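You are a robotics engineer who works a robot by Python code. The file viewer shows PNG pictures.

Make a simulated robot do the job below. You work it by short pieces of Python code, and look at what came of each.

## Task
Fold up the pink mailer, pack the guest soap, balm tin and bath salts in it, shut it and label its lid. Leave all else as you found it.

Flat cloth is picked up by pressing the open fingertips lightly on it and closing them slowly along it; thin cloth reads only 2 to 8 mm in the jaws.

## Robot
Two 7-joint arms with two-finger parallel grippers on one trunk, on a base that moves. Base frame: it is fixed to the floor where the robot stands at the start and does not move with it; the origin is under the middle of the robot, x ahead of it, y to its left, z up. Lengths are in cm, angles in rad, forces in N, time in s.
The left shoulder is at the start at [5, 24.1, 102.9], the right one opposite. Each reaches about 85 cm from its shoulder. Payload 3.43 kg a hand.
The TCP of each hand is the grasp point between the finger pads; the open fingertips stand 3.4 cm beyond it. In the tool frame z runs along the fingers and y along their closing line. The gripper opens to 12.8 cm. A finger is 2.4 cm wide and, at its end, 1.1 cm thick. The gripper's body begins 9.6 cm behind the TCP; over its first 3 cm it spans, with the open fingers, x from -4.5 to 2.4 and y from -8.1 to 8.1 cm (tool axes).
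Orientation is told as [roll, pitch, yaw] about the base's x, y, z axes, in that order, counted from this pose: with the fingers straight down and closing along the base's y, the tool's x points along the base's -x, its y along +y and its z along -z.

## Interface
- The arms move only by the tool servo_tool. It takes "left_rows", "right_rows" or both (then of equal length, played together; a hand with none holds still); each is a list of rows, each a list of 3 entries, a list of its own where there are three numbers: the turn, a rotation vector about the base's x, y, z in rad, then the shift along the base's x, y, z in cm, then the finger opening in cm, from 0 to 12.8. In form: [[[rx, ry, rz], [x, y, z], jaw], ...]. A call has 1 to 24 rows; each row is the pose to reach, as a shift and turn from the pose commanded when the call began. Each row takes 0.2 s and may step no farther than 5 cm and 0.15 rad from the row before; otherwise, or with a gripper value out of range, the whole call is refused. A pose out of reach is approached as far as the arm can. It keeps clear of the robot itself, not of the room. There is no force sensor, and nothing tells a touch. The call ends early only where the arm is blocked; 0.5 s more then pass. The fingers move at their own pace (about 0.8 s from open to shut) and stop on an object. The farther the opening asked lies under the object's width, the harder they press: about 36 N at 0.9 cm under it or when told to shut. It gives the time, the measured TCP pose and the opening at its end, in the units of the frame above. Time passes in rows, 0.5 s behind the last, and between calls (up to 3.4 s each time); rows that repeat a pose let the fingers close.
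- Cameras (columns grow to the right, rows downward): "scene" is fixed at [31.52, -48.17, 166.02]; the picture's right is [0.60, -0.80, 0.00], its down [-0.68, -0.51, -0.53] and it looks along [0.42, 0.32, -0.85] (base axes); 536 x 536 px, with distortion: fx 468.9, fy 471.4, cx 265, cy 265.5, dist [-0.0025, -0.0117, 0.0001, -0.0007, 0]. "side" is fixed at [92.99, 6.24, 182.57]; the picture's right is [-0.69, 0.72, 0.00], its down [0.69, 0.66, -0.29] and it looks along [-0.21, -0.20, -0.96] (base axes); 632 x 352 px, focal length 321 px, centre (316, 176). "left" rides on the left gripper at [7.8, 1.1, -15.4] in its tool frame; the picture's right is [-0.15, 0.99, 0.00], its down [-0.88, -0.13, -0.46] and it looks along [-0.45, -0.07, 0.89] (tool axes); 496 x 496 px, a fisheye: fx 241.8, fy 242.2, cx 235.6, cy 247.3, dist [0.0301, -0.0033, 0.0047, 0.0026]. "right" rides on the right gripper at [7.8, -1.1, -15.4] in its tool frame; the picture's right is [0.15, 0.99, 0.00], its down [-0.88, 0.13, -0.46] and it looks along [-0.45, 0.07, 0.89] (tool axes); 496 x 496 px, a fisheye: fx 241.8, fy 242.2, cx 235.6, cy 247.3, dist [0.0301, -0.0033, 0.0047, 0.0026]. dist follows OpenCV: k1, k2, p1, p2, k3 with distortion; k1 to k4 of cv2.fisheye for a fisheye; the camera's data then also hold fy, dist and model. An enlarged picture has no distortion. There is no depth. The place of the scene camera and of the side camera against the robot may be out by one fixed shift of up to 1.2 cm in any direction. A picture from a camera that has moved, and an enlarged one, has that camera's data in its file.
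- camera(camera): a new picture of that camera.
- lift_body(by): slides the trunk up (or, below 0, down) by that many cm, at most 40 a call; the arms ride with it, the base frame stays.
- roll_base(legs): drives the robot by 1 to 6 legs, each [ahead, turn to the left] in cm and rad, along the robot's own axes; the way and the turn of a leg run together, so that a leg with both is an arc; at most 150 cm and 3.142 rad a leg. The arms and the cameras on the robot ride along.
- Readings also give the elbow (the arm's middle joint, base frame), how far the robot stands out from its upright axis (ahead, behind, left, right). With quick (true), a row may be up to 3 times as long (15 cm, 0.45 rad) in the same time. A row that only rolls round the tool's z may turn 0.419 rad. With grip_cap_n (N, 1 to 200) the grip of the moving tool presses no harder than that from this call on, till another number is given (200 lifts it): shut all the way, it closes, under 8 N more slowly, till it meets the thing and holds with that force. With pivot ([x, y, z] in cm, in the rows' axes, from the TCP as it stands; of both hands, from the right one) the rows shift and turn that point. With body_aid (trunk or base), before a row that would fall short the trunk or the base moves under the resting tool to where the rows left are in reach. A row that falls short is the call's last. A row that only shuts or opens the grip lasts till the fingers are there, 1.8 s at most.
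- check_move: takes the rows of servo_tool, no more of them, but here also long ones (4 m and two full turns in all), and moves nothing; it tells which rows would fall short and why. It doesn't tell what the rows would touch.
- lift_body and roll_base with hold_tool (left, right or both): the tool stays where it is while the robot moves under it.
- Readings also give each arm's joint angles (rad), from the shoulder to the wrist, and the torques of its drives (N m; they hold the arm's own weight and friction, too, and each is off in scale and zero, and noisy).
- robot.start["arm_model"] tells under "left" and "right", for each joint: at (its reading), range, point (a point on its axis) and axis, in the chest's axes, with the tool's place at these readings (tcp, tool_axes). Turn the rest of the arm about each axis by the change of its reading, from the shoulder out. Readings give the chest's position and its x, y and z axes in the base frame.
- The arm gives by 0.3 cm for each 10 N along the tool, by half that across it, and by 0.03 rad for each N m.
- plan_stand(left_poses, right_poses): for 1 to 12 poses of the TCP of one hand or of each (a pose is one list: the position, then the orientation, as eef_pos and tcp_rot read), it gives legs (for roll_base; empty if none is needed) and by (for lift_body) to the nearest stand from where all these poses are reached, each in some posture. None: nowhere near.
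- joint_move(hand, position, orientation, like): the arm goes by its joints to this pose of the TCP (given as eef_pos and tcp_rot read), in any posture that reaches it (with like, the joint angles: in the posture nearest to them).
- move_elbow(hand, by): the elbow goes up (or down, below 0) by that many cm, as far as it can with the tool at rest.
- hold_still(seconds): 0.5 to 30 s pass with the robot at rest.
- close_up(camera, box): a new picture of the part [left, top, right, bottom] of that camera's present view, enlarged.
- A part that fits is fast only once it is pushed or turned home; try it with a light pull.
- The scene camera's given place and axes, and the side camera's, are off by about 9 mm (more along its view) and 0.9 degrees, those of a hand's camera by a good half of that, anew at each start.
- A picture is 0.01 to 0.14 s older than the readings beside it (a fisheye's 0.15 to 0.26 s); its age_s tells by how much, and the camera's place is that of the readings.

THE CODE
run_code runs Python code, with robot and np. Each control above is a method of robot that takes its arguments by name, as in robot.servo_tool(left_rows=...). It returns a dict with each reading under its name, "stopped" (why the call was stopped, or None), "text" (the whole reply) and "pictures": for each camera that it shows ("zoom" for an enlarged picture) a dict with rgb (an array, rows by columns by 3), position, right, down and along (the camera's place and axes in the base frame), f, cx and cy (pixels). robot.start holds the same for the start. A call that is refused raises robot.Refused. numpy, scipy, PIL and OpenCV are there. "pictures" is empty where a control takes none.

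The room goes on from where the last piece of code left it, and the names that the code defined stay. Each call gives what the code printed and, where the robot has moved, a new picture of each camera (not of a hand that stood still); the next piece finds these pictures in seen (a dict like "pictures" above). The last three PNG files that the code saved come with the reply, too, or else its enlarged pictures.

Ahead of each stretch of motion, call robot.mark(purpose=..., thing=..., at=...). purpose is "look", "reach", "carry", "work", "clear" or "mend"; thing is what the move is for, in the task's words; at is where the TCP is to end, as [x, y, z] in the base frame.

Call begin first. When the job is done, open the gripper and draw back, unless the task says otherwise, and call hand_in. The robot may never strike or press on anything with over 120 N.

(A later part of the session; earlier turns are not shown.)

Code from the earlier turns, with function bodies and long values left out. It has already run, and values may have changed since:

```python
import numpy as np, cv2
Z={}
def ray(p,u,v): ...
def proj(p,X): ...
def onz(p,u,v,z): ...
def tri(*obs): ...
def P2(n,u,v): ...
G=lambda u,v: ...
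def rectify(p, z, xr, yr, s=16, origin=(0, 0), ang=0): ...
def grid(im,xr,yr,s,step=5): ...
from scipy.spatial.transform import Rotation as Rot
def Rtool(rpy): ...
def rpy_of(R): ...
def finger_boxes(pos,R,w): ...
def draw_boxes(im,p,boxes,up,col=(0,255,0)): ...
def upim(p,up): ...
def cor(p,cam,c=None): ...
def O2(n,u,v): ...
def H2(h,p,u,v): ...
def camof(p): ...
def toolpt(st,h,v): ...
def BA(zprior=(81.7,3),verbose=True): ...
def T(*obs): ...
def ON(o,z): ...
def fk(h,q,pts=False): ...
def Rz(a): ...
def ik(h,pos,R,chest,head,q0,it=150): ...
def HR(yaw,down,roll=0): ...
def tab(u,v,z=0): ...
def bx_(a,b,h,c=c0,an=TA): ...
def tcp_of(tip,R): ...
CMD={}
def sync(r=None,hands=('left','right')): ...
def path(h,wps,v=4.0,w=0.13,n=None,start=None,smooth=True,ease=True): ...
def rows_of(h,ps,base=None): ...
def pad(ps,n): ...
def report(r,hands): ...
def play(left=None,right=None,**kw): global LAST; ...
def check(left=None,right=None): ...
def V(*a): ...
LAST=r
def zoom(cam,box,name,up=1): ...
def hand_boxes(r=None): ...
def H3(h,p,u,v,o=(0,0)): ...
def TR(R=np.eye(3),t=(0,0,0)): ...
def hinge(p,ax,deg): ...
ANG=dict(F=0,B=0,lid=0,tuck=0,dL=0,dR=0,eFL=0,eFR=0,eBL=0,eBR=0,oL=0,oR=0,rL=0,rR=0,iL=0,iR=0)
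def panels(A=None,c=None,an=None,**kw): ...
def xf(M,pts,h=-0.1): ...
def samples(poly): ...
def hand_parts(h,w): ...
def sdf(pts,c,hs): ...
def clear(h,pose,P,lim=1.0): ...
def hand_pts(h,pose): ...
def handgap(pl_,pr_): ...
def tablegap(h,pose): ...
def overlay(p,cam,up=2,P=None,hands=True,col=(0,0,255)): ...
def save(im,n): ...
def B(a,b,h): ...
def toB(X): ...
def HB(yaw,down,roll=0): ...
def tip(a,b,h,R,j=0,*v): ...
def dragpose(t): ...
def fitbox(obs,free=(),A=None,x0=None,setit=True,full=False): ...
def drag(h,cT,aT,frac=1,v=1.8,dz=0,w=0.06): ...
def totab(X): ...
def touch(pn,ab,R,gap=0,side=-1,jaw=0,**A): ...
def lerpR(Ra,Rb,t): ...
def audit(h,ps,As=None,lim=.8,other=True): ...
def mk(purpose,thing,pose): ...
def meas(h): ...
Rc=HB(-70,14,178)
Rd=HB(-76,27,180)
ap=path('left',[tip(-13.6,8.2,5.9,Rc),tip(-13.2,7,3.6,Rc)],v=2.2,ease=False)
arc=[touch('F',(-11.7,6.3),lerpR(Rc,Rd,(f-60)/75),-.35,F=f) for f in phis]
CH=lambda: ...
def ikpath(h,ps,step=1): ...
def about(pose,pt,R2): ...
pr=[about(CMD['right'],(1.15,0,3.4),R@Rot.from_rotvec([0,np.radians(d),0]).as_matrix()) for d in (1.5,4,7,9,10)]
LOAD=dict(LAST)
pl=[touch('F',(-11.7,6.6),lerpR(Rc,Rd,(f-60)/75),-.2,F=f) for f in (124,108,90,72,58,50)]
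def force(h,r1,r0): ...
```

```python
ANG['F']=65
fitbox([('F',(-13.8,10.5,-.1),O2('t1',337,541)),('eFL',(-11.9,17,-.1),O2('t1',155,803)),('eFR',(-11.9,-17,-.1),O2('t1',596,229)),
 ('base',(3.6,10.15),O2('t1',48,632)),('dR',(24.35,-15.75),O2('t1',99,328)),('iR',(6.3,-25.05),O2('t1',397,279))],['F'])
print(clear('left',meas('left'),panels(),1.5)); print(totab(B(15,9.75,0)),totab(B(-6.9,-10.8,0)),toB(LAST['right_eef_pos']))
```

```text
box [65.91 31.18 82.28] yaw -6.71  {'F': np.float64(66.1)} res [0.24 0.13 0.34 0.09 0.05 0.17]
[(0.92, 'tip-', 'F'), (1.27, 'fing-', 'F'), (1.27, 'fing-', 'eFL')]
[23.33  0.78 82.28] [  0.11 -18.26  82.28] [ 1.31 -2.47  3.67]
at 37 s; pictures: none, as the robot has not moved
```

```python
p,R,_=CMD['left']; start=(p+V(0,0,-8),R,0)
Ru=HB(-80,0,178); Re=HB(-83,0,150); Rf=HB(-100,10,165); Rg=HB(-103,20,180)
ap=path('left',[tip(-9.5,12.3,-5,Ru),tip(6,12,-4.6,Ru),tip(14.2,11,-4.0,HB(-83,0,172)),tip(15.2,9.5,-2.4,Re)],v=4.2,start=start)
def Rback(f): return lerpR(Re,Rf,(f-8)/50) if f<58 else lerpR(Rf,Rg,(f-58)/45)
phis=[3,11,20,30,41,52,63,74,85,94,99]
arc=[touch('lid',(np.interp(f,[0,30,99],[15.2,15.0,14.4]),np.interp(f,[0,17,45],[9.5,9.4,7])),Rback(f),-.15,B=f) for f in phis]
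audit('left',[start]+ap+arc,[{}]*(1+len(ap))+[dict(B=f) for f in phis],lim=.9)
print(clear('right',meas('right'),panels(B=99),2))
def ikpath(h,ps,step=1,dz=0):
    q=np.array(LAST[h+'_joint angles']); ch,hd=CH(); ch=ch+V(0,0,dz); out=[]
    for p in ps[::step]:
        q,e,P,mg=ik(h,p[0],p[1],ch,hd,q,it=40); out.append((round(e,1),round(mg,2)))
    print(h,'ik err,margin',[(float(a),b) for a,b in out],'last q',q,'elbow',P[3].round(0))
ikpath('left',ap+arc,2,-8); ikpath('right',[meas('right')],1,-8)
```

```text
0 [-10.8   6.7  -5.3] []  
1 [-11.    8.3  -5.3] []  
2 [-10.6  10.9  -5.2] []  
3 [-9.6 12.3 -5. ] []  
4 [-7.3 12.4 -5. ] []  
5 [-3.4 12.4 -4.9] []  
6 [ 1.2 12.2 -4.8] []  
7 [ 5.6 12.  -4.6] []  
8 [10.1 11.7 -4.4] []  
9 [13.9 11.2 -4.1] [(0.58, 'body', 'iL')]  
10 [14.6 10.6 -3.7] [(0.41, 'body', 'iL')]  
11 [15.  10.1 -3.2] [(0.74, 'body', 'iL')] (1.02, 'tip+') 
12 [15.2  9.6 -2.7] [(0.64, 'body', 'iL'), (0.71, 'fing+', 'eBL')] (0.57, 'tip+') 
13 [15.2  9.5 -2.4] [(0.46, 'body', 'iL'), (0.57, 'fing+', 'eBL'), (0.66, 'tip+', 'dL'), (0.66, 'tip+', 'lid')] (0.43, 'tip+') 
14 [15.2  9.5 -1.1] [(-0.18, 'tip+', 'dL'), (-0.15, 'tip+', 'lid'), (0.0, 'body', 'iL'), (0.14, 'fing+', 'eBL')] (0.41, 'tip+') 
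15 [15.3  9.4  0. ] [(-0.21, 'tip+', 'dL'), (-0.16, 'tip+', 'lid'), (0.18, 'fing+', 'eBL'), (0.37, 'fing+', 'dL')] (0.4, 'tip+') 
16 [15.1  9.1  1.3] [(-0.24, 'tip+', 'dL'), (-0.17, 'tip+', 'lid'), (-0.01, 'fing+', 'dL'), (0.29, 'fing+', 'eBL')] (0.21, 'tip-') 
17 [14.7  8.3  2.7] [(-0.58, 'fing+', 'dL'), (-0.2, 'tip+', 'lid'), (-0.19, 'tip+', 'dL'), (0.32, 'fing-', 'dL')] (1.39, 'tip-') 
18 [13.9  7.3  4.1] [(-0.66, 'fing+', 'dL'), (-0.19, 'tip+', 'dL'), (-0.19, 'tip+', 'lid'), (0.34, 'fing+', 'eBL')]  
19 [12.8  7.   5.3] [(-0.51, 'fing+', 'dL'), (-0.16, 'tip+', 'lid'), (-0.11, 'tip+', 'dL'), (0.38, 'fing+', 'eBL')]  
20 [11.6  7.   6.3] [(-0.37, 'fing+', 'dL'), (-0.14, 'tip+', 'lid'), (0.03, 'tip+', 'dL'), (0.27, 'tip+', 'B')]  
21 [10.2  7.   7. ] [(-0.17, 'fing+', 'dL'), (-0.13, 'tip+', 'lid'), (0.1, 'tip+', 'B'), (0.19, 'tip+', 'dL')]  
22 [8.6 7.  7.4] [(-0.14, 'tip+', 'lid'), (-0.09, 'tip+', 'B'), (-0.03, 'fing+', 'dL'), (0.33, 'tip+', 'dL')]  
23 [7.4 7.  7.5] [(-0.14, 'tip+', 'B'), (-0.14, 'tip+', 'lid'), (0.15, 'fing+', 'dL'), (0.36, 'tip+', 'dL')]  
24 [6.8 7.  7.5] [(-0.13, 'tip+', 'B'), (-0.13, 'tip+', 'lid'), (0.27, 'fing+', 'dL'), (0.42, 'tip+', 'dL')]  
[(0.08, 'tip-', 'base'), (0.09, 'tip+', 'base'), (1.18, 'tip-', 'oR'), (1.69, 'plug', 'lid')]
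left ik err,margin [(0.0, 0.35), (0.0, 0.68), (0.0, 0.67), (0.0, 0.63), (0.0, 0.44), (0.0, 0.44), (0.0, 0.47), (0.0, 0.46), (0.0, 0.33), (0.0, 0.23), (0.0, 0.23), (0.0, 0.28)] last q [ 1.52  0.94 -1.35  1.07 -0.41  1.73 -1.42] elbow [53. 66. 94.]
right ik err,margin [(0.0, 0.28)] last q [ 2.   -0.13 -1.57  1.48  1.64 -1.55  1.57] elbow [ 55.  -1. 108.]
at 37 s; pictures: none, as the robot has not moved
```

```python
def sched(x,keys):
    xs=[k[0] for k in keys]; return [float(np.interp(x,xs,[k[i] for k in keys])) for i in range(1,len(keys[0]))]
KB=[(3,-86,-2,142,15.6,9.6),(20,-90,-3,142,15.4,9.5),(41,-98,-2,150,15.0,8.2),(63,-103,5,165,14.7,7.5),(99,-103,18,180,14.4,7.2)]
def backpose(f,K=KB,gap=-.15):
    y,d,ro,a,b=sched(f,K); return touch('lid' if a>13.85 else 'B',(a,b),HB(y,d,ro),gap,B=f)
ap=path('left',[tip(-9.5,12.3,-5,Ru),tip(6,12,-4.8,Ru),tip(15.0,11.2,-4.4,HB(-85,-1,170)),tip(15.6,9.7,-2.5,HB(-86,-2,142))],v=4.2,start=start)
arc=[backpose(f) for f in phis]
audit('left',ap[7:]+arc,[{}]*(len(ap)-7)+[dict(B=f) for f in phis],lim=.7)
ikpath('left',ap+arc,2,-8)
```

```text
0 [10.4 11.8 -4.7] []  
1 [14.4 11.4 -4.5] []  
2 [15.2 10.9 -4.2] []  
3 [15.4 10.5 -3.9] [] (1.46, 'tip+') 
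4 [15.5 10.1 -3.4] [] (1.05, 'tip+') 
5 [15.6  9.8 -2.8] [] (0.75, 'tip+') 
6 [15.6  9.7 -2.5] [] (0.68, 'tip-') 
7 [15.7  9.6 -1.1] [(-0.15, 'tip+', 'dL'), (-0.13, 'tip+', 'lid'), (0.31, 'fing+', 'dL'), (0.52, 'tip-', 'lid')] (0.53, 'tip-') 
8 [15.6  9.6  0.1] [(-0.14, 'tip+', 'dL'), (-0.12, 'tip+', 'lid'), (0.21, 'fing+', 'dL'), (0.64, 'tip-', 'lid')] (0.47, 'tip-') 
9 [15.4  9.5  1.4] [(-0.15, 'tip+', 'dL'), (-0.12, 'tip+', 'lid'), (0.09, 'fing+', 'dL'), (0.7, 'fing+', 'eBL')] (0.41, 'tip-') 
10 [14.8  8.9  2.8] [(-0.27, 'fing+', 'dL'), (-0.11, 'tip+', 'dL'), (-0.09, 'tip+', 'lid'), (0.61, 'fing+', 'eBL')] (1.48, 'tip-') 
11 [13.9  8.2  4.2] [(-0.2, 'fing+', 'dL'), (-0.05, 'tip+', 'lid'), (0.02, 'tip+', 'dL'), (0.44, 'tip+', 'B')]  
12 [12.8  7.8  5.4] [(-0.2, 'fing+', 'dL'), (-0.07, 'tip+', 'lid'), (0.07, 'tip+', 'dL'), (0.33, 'tip+', 'B')]  
13 [11.5  7.5  6.3] [(-0.09, 'tip+', 'lid'), (-0.06, 'fing+', 'dL'), (0.18, 'tip+', 'dL'), (0.22, 'tip+', 'B')]  
14 [10.1  7.4  7. ] [(-0.12, 'tip+', 'lid'), (-0.02, 'fing+', 'dL'), (0.07, 'tip+', 'B'), (0.25, 'tip+', 'dL')]  
15 [8.6 7.3 7.4] [(-0.14, 'tip+', 'lid'), (-0.09, 'tip+', 'B'), (0.04, 'fing+', 'dL'), (0.31, 'tip+', 'dL')]  
16 [7.4 7.2 7.5] [(-0.13, 'tip+', 'B'), (-0.13, 'tip+', 'lid'), (0.18, 'fing+', 'dL'), (0.31, 'tip+', 'dL')]  
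17 [6.8 7.2 7.5] [(-0.12, 'tip+', 'B'), (-0.12, 'tip+', 'lid'), (0.26, 'fing+', 'dL'), (0.36, 'tip+', 'dL')]  
left ik err,margin [(0.0, 0.35), (0.0, 0.68), (0.0, 0.67), (0.0, 0.63), (0.0, 0.34), (0.0, 0.29), (0.0, 0.31), (0.0, 0.34), (0.0, 0.21), (0.0, 0.05), (0.0, 0.08), (0.0, 0.22), (0.0, 0.28)] last q [ 1.52  0.96 -1.36  1.1  -0.4   1.73 -1.48] elbow [53. 66. 94.]
at 37 s; pictures: none, as the robot has not moved
```

```python
KB=[(3,-86,-2,142,15.6,9.6),(20,-89,-3,142,15.4,9.5),(41,-95,-1,150,15.0,8.4),(63,-100,5,165,14.7,7.6),(99,-103,18,180,14.4,7.2)]
mk('reach','pink mailer, back wall',ap[-1])
r=robot.lift_body(by=-8,hold_tool='right'); LAST=r; print(r['text'])
```

```text
t: 38.5
left_eef_pos: [54.88, 42.33, 77.73]
left_tcp_rot: [0.123, 1.326, 1.967]
left_width: 0.01
left_joint angles: [1.096, 1.955, -1.684, 2.265, -0.068, 0.827, -2.049]
left_joint torques: [0.47, 5.01, 2.26, 0.58, 0.63, 0.27, -0.06]
left_elbow: [25.29, 73.98, 99.08]
right_eef_pos: [66.92, 28.57, 85.95]
right_tcp_rot: [-0.001, -0.356, -0.055]
right_width: 11.97
right_joint angles: [1.869, -0.138, -1.438, 1.47, 1.497, -1.691, 1.564]
right_joint torques: [6.75, 0.3, 2.5, 0.97, 1.01, 0.05, -0.11]
right_elbow: [56.2, -0.92, 104.02]
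trunk travel left (down, up): [-12.0, 28.1]
robot x, y, heading: [23.95, 20.45, -0.096]
stands out: [44.5, 28.0, 59.3, 29.8]
chest position: [24.03, 20.1, 94.74]
chest axes: [[0.9957, -0.0922, 0.0004], [0.0922, 0.9957, 0.0002], [-0.0005, -0.0001, 1.0]]
at 38 s; pictures: scene, left, side
```

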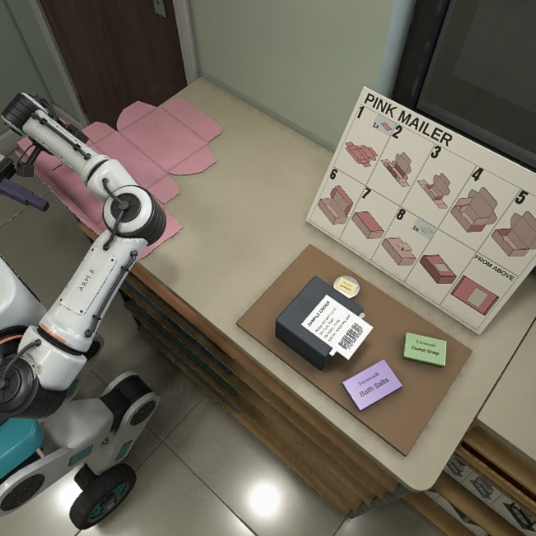

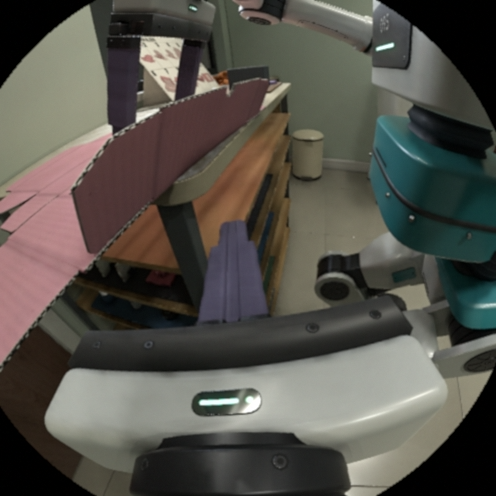

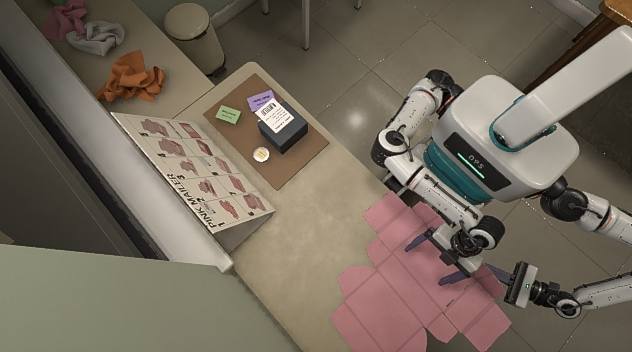

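```python
CMD['left'][0]=CMD['left'][0]+V(0,0,-8)
ap=path('left',[tip(-9.5,12.5,-5,Ru),tip(6,12,-4.8,Ru),tip(15.0,11.2,-4.4,HB(-85,-1,170)),tip(15.6,9.8,-2.5,HB(-86,-2,142))],v=4.2)
p,R,j=CMD['right']
r=play(ap,[(p+V(0,0,-.2),R,j)])
zoom('left',[110,110,370,330],'t1',2); save(overlay(Z['t1'],'left'),'t1')
```

```text
t 41.9 rows 14
left tcp [82.64 42.54 79.58] dev [-0.07  0.06 -0.08] rotdev [ 0.2 -0.2  0.1] w 0.01 q [ 1.32  0.77 -1.75  0.61  0.18  1.7  -1.26] tq [11.95  3.58  2.46 -1.35  0.96  0.2  -0.06]
right tcp [66.9  28.57 85.94] dev [ 0.17 -0.01  0.62] rotdev [-0.1 -0.6 -0.3] w 11.97 q [ 1.86 -0.14 -1.44  1.48  1.49 -1.69  1.57] tq [ 5.82  0.32  1.65  0.89  1.5   0.11 -0.09]
at 42 s; pictures: scene, left, side, t1.png
```

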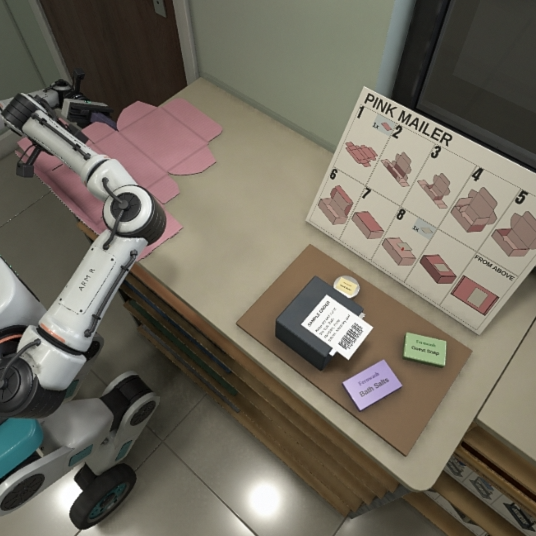

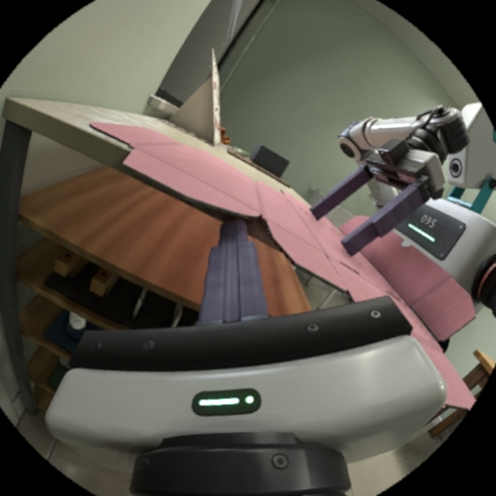

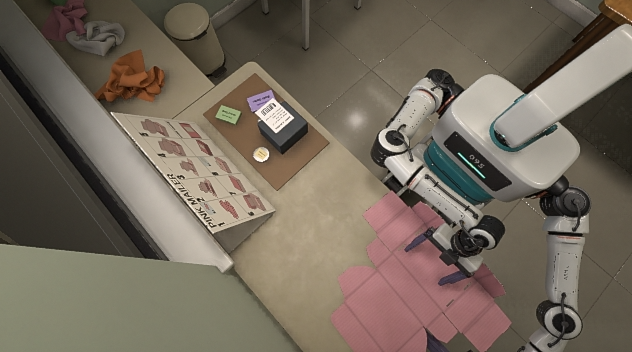

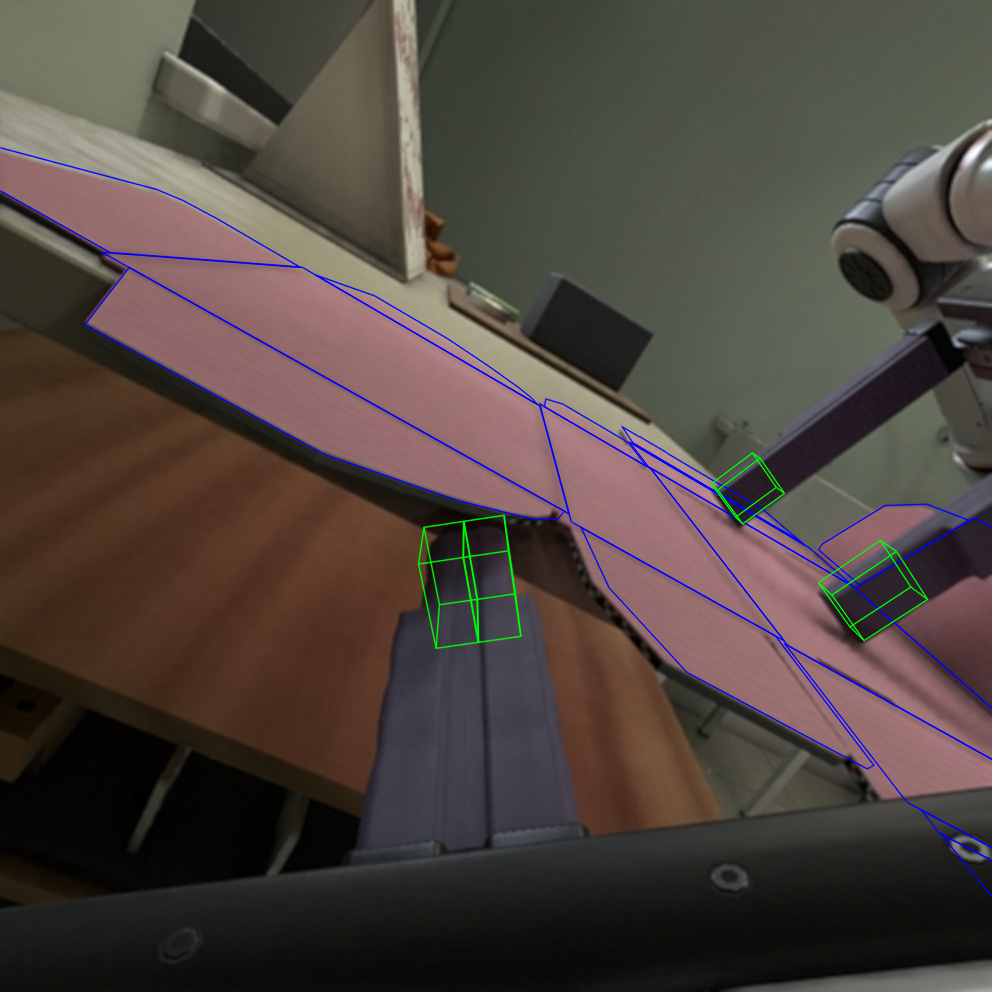

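```python
arc=[backpose(f,KB) for f in phis]
mk('work','pink mailer, back wall',arc[-1])
r=play(arc[:7]); ANG['B']=63
zoom('left',[60,0,440,330],'t1',2); save(overlay(Z['t1'],'left'),'t1')
```

```text
t 43.6 rows 7
left tcp [79.35 40.74 88.78] dev [ 0.11  0.12 -0.09] rotdev [ 0.1 -0.4  0.2] w 0.01 q [ 1.58  0.79 -1.78  0.75  0.03  1.81 -1.47] tq [13.11 -0.24  3.72 -0.1   1.38  0.53 -0.06]
right tcp [66.74 28.45 85.83] dev [ 0.01 -0.13  0.51] rotdev [-0.  -0.3 -0.7] w 11.96 q [ 1.87 -0.14 -1.44  1.47  1.5  -1.7   1.57] tq [ 5.63 -0.29  1.6   0.85  0.66  1.09 -0.38]
at 44 s; pictures: scene, left, side, t1.png
```

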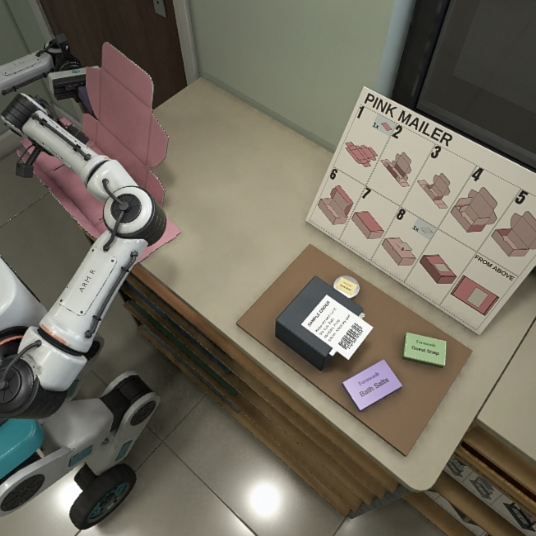

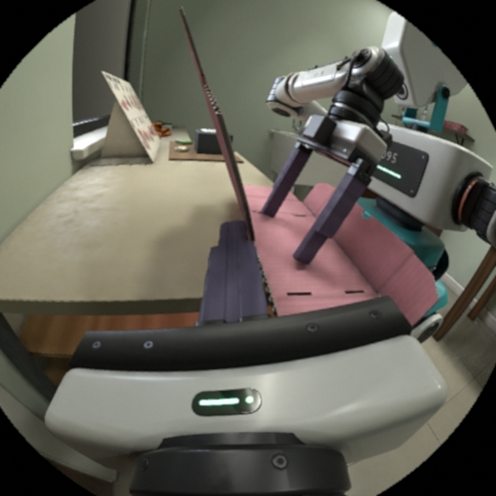

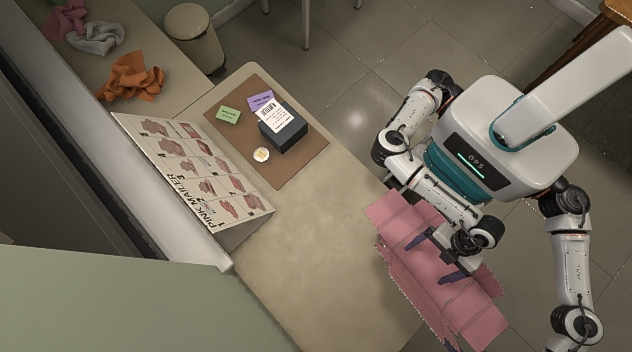

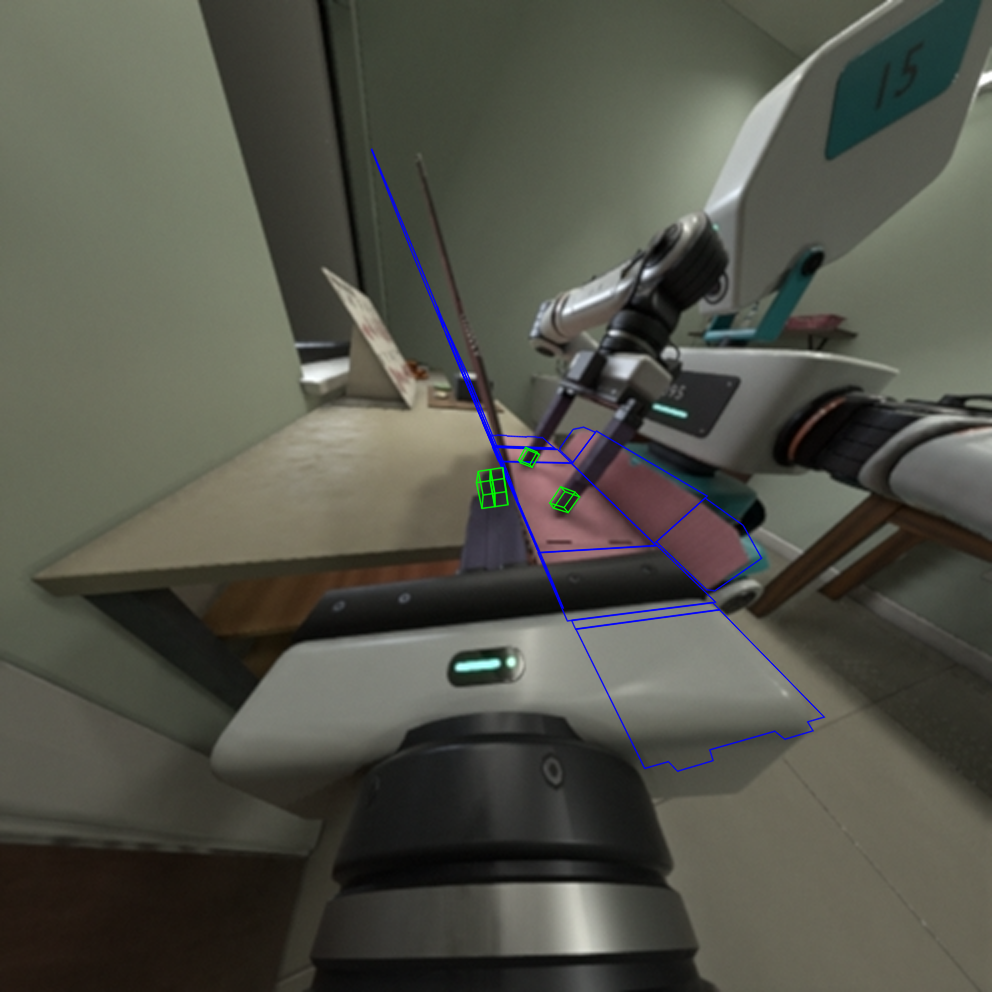

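```python
KB2=[(63,-100,5,165,14.7,7.6),(80,-102,12,173,14.0,7.3),(99,-103,18,180,13.4,7.0)]
arc=[backpose(f,KB2) for f in (72,83,93,100)]
r=play(arc); ANG['B']=100
zoom('left',[100,0,400,320],'t1',2); save(overlay(Z['t1'],'left'),'t1')
```

```text
t 44.8 rows 4
left tcp [74.76 40.37 90.1 ] dev [ 0.14 -0.    0.27] rotdev [-0.1 -0.5  0.2] w 0.01 q [ 1.74  0.96 -1.77  1.1  -0.21  1.68 -1.63] tq [11.07 -1.28  4.05 -0.04  0.97  0.62  0.01]
right tcp [66.71 28.43 85.83] dev [-0.02 -0.15  0.51] rotdev [-0.  -0.3 -0.5] w 11.97 q [ 1.87 -0.14 -1.44  1.48  1.5  -1.7   1.57] tq [ 6.87 -0.15  1.93  0.4   0.59  1.01 -0.2 ]
at 45 s; pictures: scene, left, side, t1.png
```

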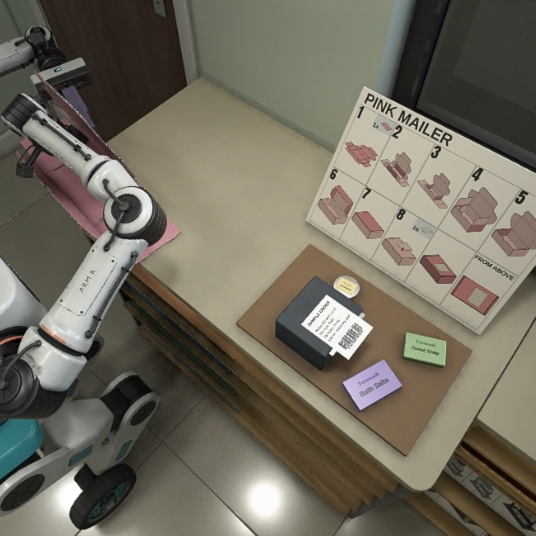

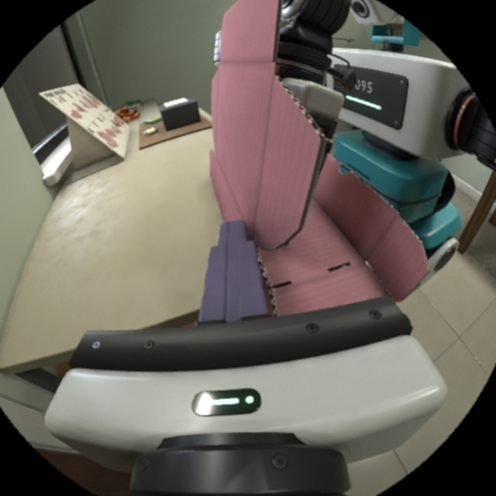

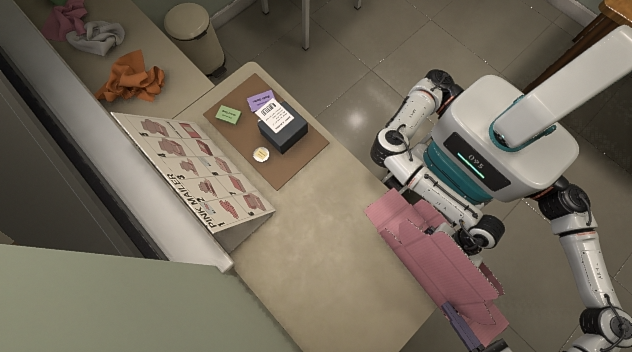

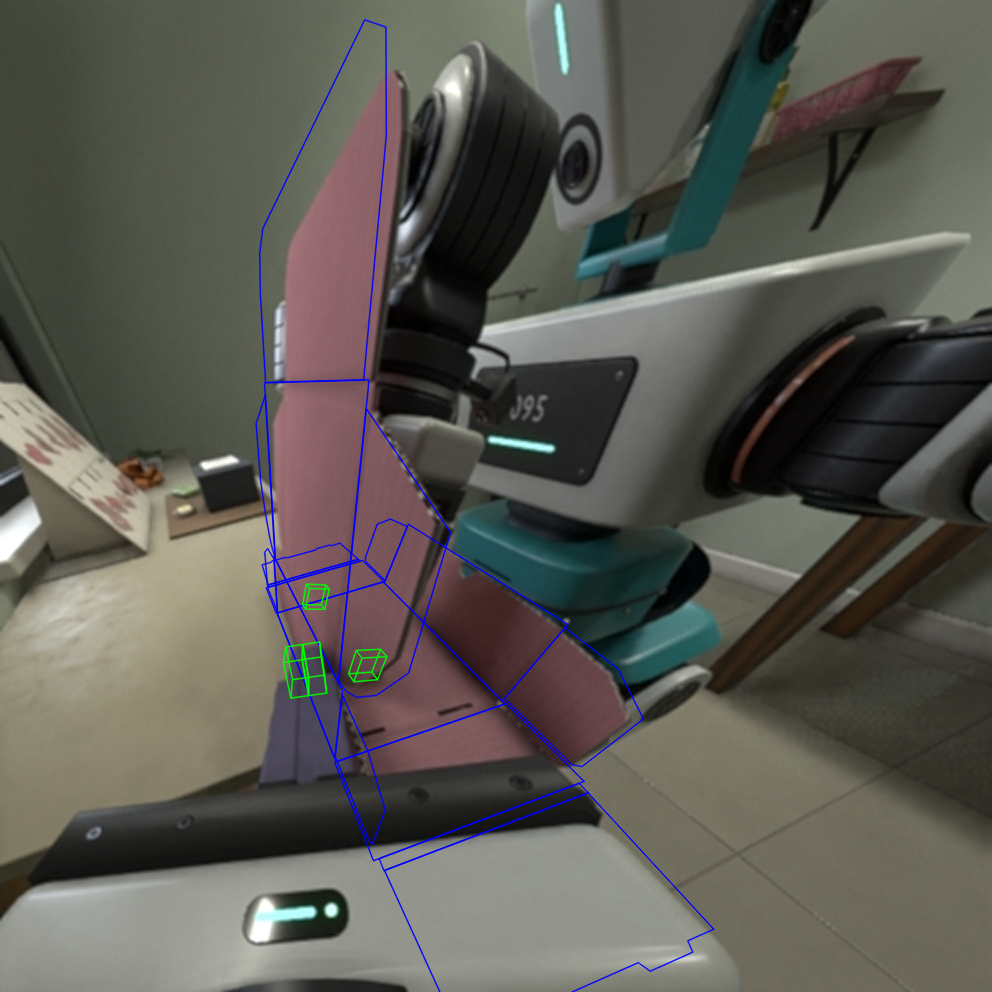

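```python
KB3=[(48,-97,1,156,14.4,8.0),(63,-100,5,165,14.2,7.6),(80,-102,12,173,13.9,7.3),(100,-101,18,180,13.6,7.0),(130,-95,26,180,13.2,6.8),(150,-90,30,180,12.6,6.6),(170,-88,32,180,12.2,6.5)]
rel=[backpose(f,KB3,0) for f in (92,78,64,53)]
Rs=HB(90,70)
def presspose(a,b,R,jaw,dz):
    # lowest tip edge at (a,b) of the blank's top, dz above it
    e=np.array([1.15*np.sign(-R[2,0]) if abs(R[2,0])>.05 else 0,0,3.4]); X=B(a,b,dz+.05); return (X-R@e,R,jaw)
p,R,j=CMD['right']
Rm=lerpR(R,Rs,.45)
mv=path('right',[(p+V(0,0,2.2),R,12,1.5),presspose(.8,-11.5,Rm,9.5,2.2),presspose(.6,-21.3,Rs,8.4,1.0),presspose(.6,-21.3,Rs,8.4,-.1)+(.6,),presspose(.6,-21.3,Rs,8.4,-1.1)+(.45,)],v=3.5,w=.14)
ANG['B']=52; ANG['lid']=3
audit('right',mv,lim=1.2,other=False); ikpath('right',mv,3)
ph2=[62,74,86,98,110,122,134,145,155,163,169]
arc=[backpose(f,KB3) for f in ph2]
ANG['lid']=0
audit('left',arc,[dict(B=f) for f in ph2],lim=.5,other=False); ikpath('left',arc,2)
print([clear('right',mv[-1],panels(B=f),2.5)[4:6] for f in (90,120,140,160)])
```

```text
0 [ 2.3 -2.4  0.8] [(0.46, 'tip+', 'base'), (0.47, 'tip-', 'base')] (0.65, 'tip+') 
1 [ 2.3 -2.4  2. ] []  
2 [ 2.2 -2.9  2.3] []  
3 [ 2.1 -4.5  2.4] []  
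4 [ 1.9 -6.6  2.6] []  
5 [ 1.8 -8.8  2.6] []  
6 [  1.6 -10.7   2.6] []  
7 [  1.4 -12.5   2.6] []  
8 [  1.3 -14.5   2.5] []  
9 [  1.1 -16.5   2.3] []  
10 [  1.  -18.3   2.1] []  
11 [  0.8 -19.6   1.8] []  
12 [  0.6 -20.2   1.5] [(1.12, 'tip+', 'iR'), (1.12, 'tip-', 'iR')] (1.32, 'tip-') 
13 [  0.6 -20.2   1. ] [(0.66, 'tip+', 'iR'), (0.66, 'tip-', 'iR')] (0.85, 'tip+') 
14 [  0.6 -20.2   0.4] [(0.05, 'tip+', 'iR'), (0.05, 'tip-', 'iR'), (1.13, 'tip+', 'rR'), (1.13, 'tip-', 'rR')] (0.22, 'tip-') 
15 [  0.6 -20.2  -0.1] [(-0.34, 'tip+', 'iR'), (-0.34, 'tip-', 'iR'), (0.84, 'tip+', 'rR'), (0.84, 'tip-', 'rR')] (-0.26, 'tip-') 
16 [  0.6 -20.2  -0.5] [(-0.62, 'tip-', 'iR'), (-0.58, 'tip+', 'iR'), (0.74, 'tip+', 'rR'), (0.74, 'tip-', 'rR')] (-0.68, 'tip-') 
17 [  0.6 -20.2  -0.7] [(-0.62, 'tip-', 'iR'), (-0.58, 'tip+', 'iR'), (0.75, 'tip+', 'rR'), (0.75, 'tip-', 'rR')] (-0.85, 'tip-') 
right ik err,margin [(0.0, 0.27), (0.0, 0.42), (0.0, 0.58), (0.0, 0.58), (0.0, 0.52), (0.0, 0.55)] last q [ 1.78  0.67 -1.4   1.89  1.92 -1.46 -0.28] elbow [ 50. -24. 100.]
0 [11.4  7.6  5.9] [(-0.29, 'fing+', 'dL'), (-0.19, 'tip+', 'lid'), (-0.01, 'tip+', 'dL'), (0.06, 'tip+', 'B')]  
1 [9.9 7.4 6.5] [(-0.17, 'fing+', 'dL'), (-0.15, 'tip+', 'lid'), (-0.04, 'tip+', 'B'), (0.08, 'fing+', 'eBL')]  
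2 [8.4 7.2 6.7] [(-0.12, 'tip+', 'B'), (-0.12, 'tip+', 'lid'), (-0.01, 'fing+', 'dL'), (0.07, 'fing+', 'eBL')]  
3 [7.  7.  6.7] [(-0.1, 'tip+', 'B'), (-0.06, 'tip+', 'lid'), (0.16, 'fing+', 'eBL'), (0.18, 'fing+', 'dL')]  
4 [5.8 6.9 6.5] [(-0.14, 'tip+', 'B'), (0.14, 'tip+', 'lid'), (0.34, 'fing+', 'dL'), (0.41, 'fing+', 'eBL')]  
5 [4.6 6.9 6. ] [(-0.06, 'tip+', 'B'), (0.25, 'tip+', 'lid'), (0.43, 'fing+', 'dL')]  
6 [3.6 6.8 5.3] [(-0.0, 'tip+', 'B'), (0.35, 'tip+', 'lid')]  
7 [2.9 6.7 4.4] [(0.02, 'tip+', 'B'), (0.45, 'tip-', 'B'), (0.48, 'tip+', 'lid')]  
8 [2.4 6.6 3.4] [(-0.06, 'tip+', 'B'), (0.27, 'tip-', 'B')]  
9 [2.  6.5 2.6] [(-0.1, 'tip+', 'B'), (0.13, 'tip-', 'B')]  
10 [1.9 6.5 2. ] [(-0.13, 'tip+', 'B'), (0.02, 'tip-', 'B')] (1.2, 'tip-') 
left ik err,margin [(0.0, 0.2), (0.0, 0.28), (0.0, 0.41), (0.0, 0.55), (0.0, 0.65), (0.0, 0.69)] last q [ 1.46  1.32 -1.33  1.72 -0.64  1.31 -1.23] elbow [43. 72. 94.]
[[(1.4, 'tip+', 'oR'), (1.4, 'tip-', 'oR')], [(1.4, 'tip+', 'oR'), (1.4, 'tip-', 'oR')], [(1.4, 'tip+', 'oR'), (1.4, 'tip-', 'oR')], [(1.4, 'tip+', 'oR'), (1.4, 'tip-', 'oR')]]
at 45 s; pictures: none, as the robot has not moved
```

```python
rel=[backpose(f,[(40,-95,-1,150,14.7,8.4)]+KB3,0) for f in (92,77,61,47,42)]
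mk('clear','pink mailer, back wall',rel[-1]); r=play(rel)
mk('reach','pink mailer, right side wall (hold down)',mv[-1]); r=play(right=mv)
ANG['B']=46; ANG['lid']=2
zoom('side',[300,160,550,352],'w',2); save(overlay(Z['w'],'side'),'o1')
zoom('left',[100,0,400,320],'t1',2); save(overlay(Z['t1'],'left'),'t1')
```

```text
Traceback (most recent call last):
  File "code48", line 3, in <module>
    mk('clear','pink mailer, back wall',rel[-1]); r=play(rel)
                                                    ~~~~^^^^^
  File "code15", line 42, in play
    r=robot.servo_tool(**{h+'_rows':rows_of(h,p[i:i+m]) for h,p in D.items()},**kw); LAST=r
Refused: row 3 steps farther than a row can; nothing moved
at 45 s; pictures: scene, side
```

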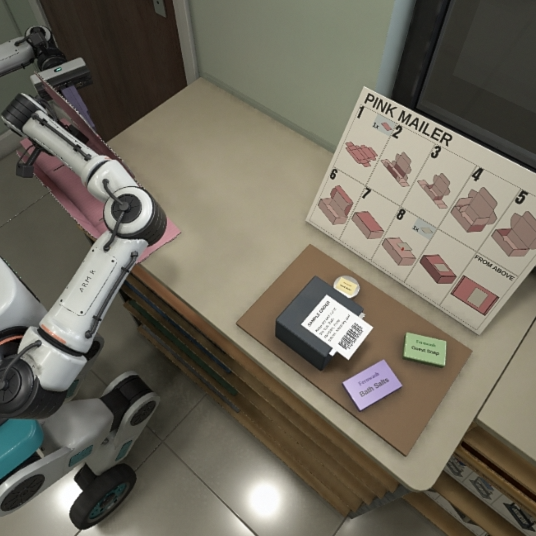

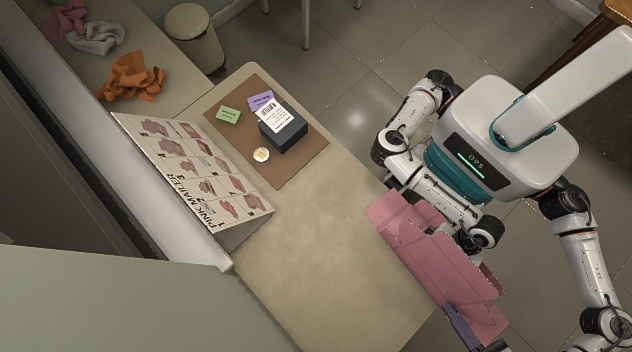

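```python
_play=play
def play(left=None,right=None,**kw):
    D={h:list(p) for h,p in (('left',left),('right',right)) if p}
    n=max(len(p) for p in D.values()); D={h:[tuple(CMD[h])]+pad(p,n) for h,p in D.items()}; O={h:[] for h in D}
    for i in range(n):
        k=max(int(np.ceil(max(np.linalg.norm(p[i+1][0]-p[i][0])/4.95,Rot.from_matrix(p[i+1][1]@p[i][1].T).magnitude()/.1485,1e-6))) for p in D.values())
        for h,p in D.items():
            for t in np.arange(1,k+1)/k: O[h].append((p[i][0]+(p[i+1][0]-p[i][0])*t,lerpR(p[i][1],p[i+1][1],t),p[i][2]+(p[i+1][2]-p[i][2])*t))
    return _play(**O,**kw)
KB3=[(42,-96,2,160,14.7,8.4),(63,-100,7,168,14.2,7.6),(80,-102,12,174,13.9,7.3)]+KB3[3:]
rel=[backpose(f,KB3,0) for f in (92,77,61,48,42)]
mk('clear','pink mailer, back wall',rel[-1]); r=play(rel)
mk('reach','pink mailer, right side wall (hold down)',mv[-1]); r=play(right=mv)
ANG['B']=46; ANG['lid']=2
zoom('side',[300,160,550,352],'w',2); save(overlay(Z['w'],'side'),'w')
zoom('left',[100,0,400,320],'t1',2); save(overlay(Z['t1'],'left'),'t1')
```

```text
t 46.3 rows 5
left tcp [81.18 41.19 86.31] dev [-0.11 -0.03 -0.04] rotdev [-0.1 -0.2 -0.2] w 0.01 q [ 1.48  0.74 -1.73  0.6   0.06  1.83 -1.42] tq [13.55  1.54  2.67 -1.27  1.04  0.12  0.03]
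right tcp [66.69 28.5  85.83] dev [-0.04 -0.08  0.51] rotdev [ 0.  -0.3 -0.3] w 11.97 q [ 1.87 -0.14 -1.44  1.48  1.5  -1.7   1.57] tq [ 6.48  0.26  1.81  0.2   0.59  0.78 -0.16]
t 50.0 rows 18
left tcp [81.19 41.24 86.31] dev [-0.1   0.02 -0.04] rotdev [-0.2 -0.3 -0.3] w 0.01 q [ 1.47  0.73 -1.73  0.6   0.06  1.83 -1.43] tq [12.42  1.66  2.32 -1.09  0.98  0.23 -0.01]
right tcp [64.07  9.87 85.91] dev [0.07 0.   1.09] rotdev [ 0.7 -0.1  0.1] w 8.42 q [ 1.56  0.63 -1.13  1.89  1.8  -1.63 -0.24] tq [ 3.2   0.38 -2.12  1.91 -0.29 -1.21 -0.16]
at 50 s; pictures: scene, right, left, side, w.png, t1.png
```

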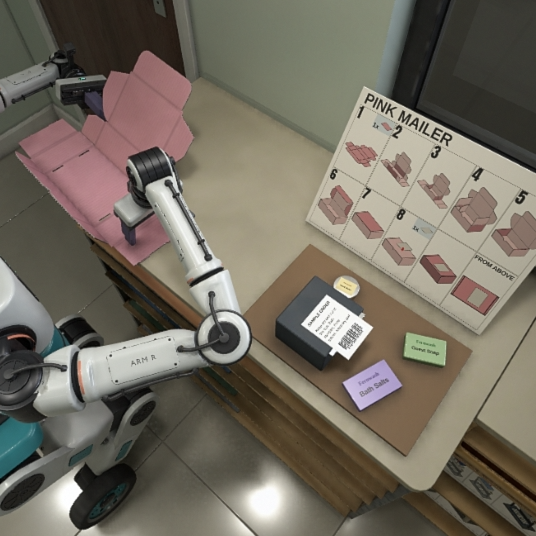

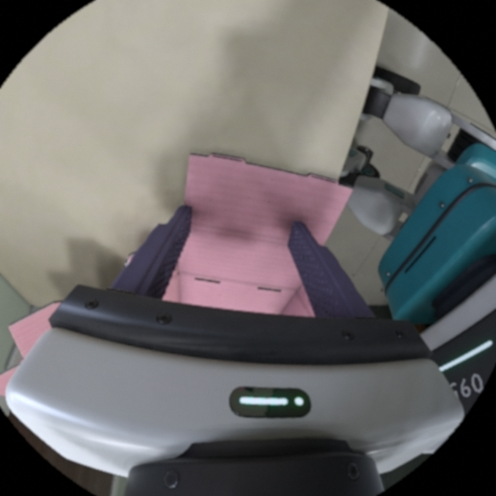

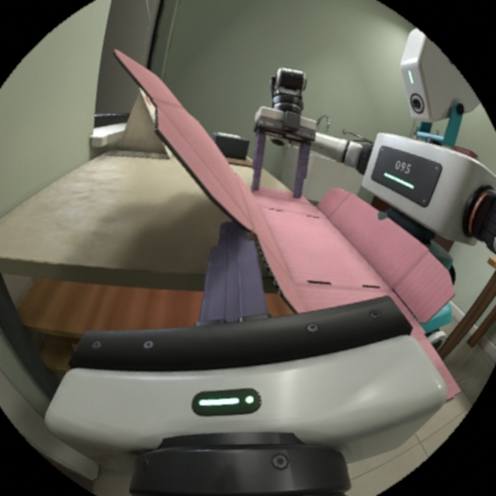

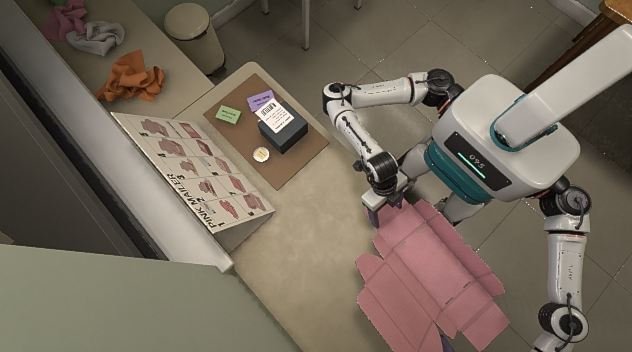

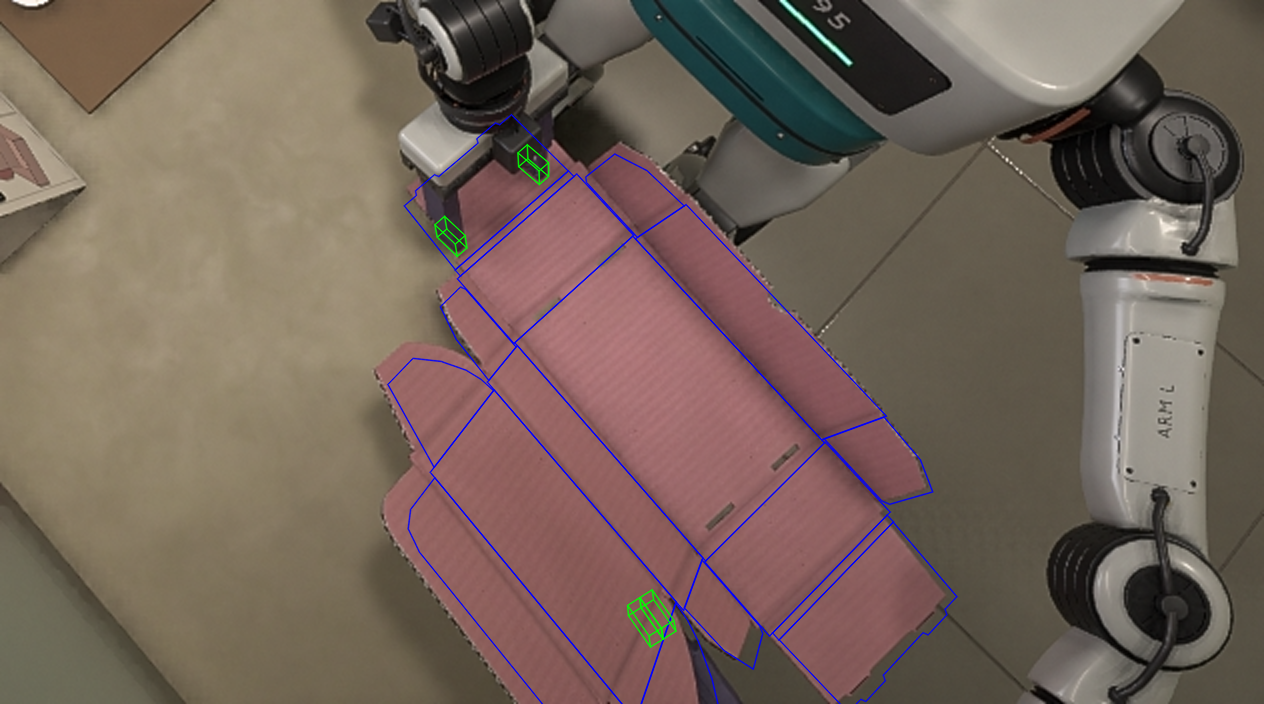

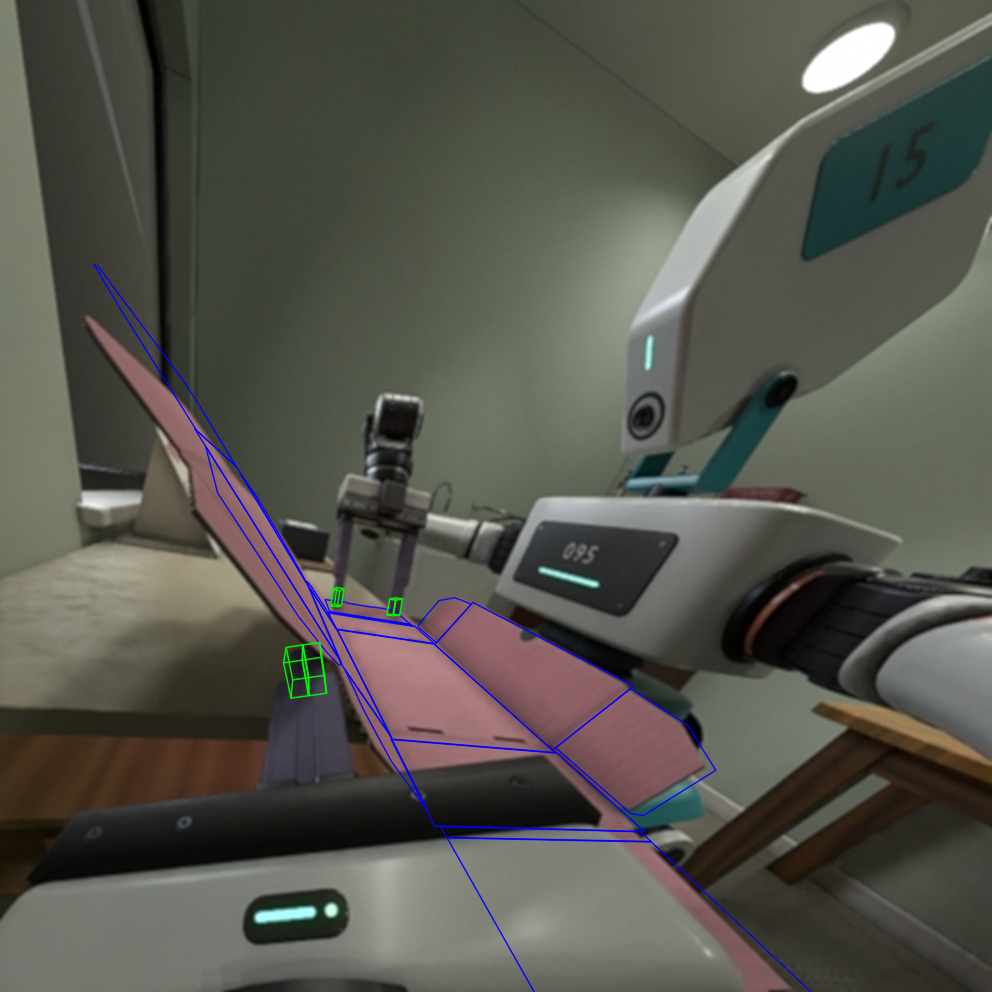

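```python
obs=[('base',(3.6,10.15),O2('w',720,517)),('base',(-3.6,10.15),O2('w',785,458)),('oR',(-7,-17.65),O2('w',578,162)),('eFR',(-11.9,-17,-.1),O2('w',621,143)),('eFL',(-11.9,17,-.1),O2('w',925,481)),
('dR',(24.35,-15.75,-.1),O2('w',374,372)),('eBL',(11.9,17,-.1),O2('w',738,657)),('base',(3.6,10.15),O2('t1',425,730)),('base',(-3.6,10.15),O2('t1',509,738)),('dL',(24.35,15.75),O2('t1',192,510))]
fitbox(obs,['F','B','lid'])
ANG['lid']=0
arc=[backpose(f,KB3) for f in (54,66,78,90,102,114,126,136)]
mk('work','pink mailer, back wall',backpose(168,KB3)); r=play(arc); ANG['B']=136
zoom('side',[340,160,590,352],'w',2); save(overlay(Z['w'],'side'),'w')
```

```text
box [65.59 30.47 82.28] yaw -8.31  {'F': np.float64(59.0), 'B': np.float64(45.0), 'lid': np.float64(-2.5)} res [0.04 0.07 0.12 0.21 0.24 0.09 0.17 0.13 0.06 0.05]
t 52.1 rows 8
left tcp [70.6  39.67 88.96] dev [-0.    0.07 -0.02] rotdev [-0.2 -0.6 -0.2] w 0.01 q [ 1.84  1.19 -1.78  1.52 -0.39  1.4  -1.45] tq [ 8.83 -1.07  4.2   0.4   0.93  0.46  0.07]
right tcp [64.01  9.89 85.76] dev [0.01 0.02 0.94] rotdev [ 0.8 -0.1  1.1] w 8.42 q [ 1.56  0.63 -1.13  1.89  1.8  -1.63 -0.26] tq [ 4.53  0.48 -2.52  0.4  -1.05 -1.12  0.28]
at 52 s; pictures: scene, left, side, w.png
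```

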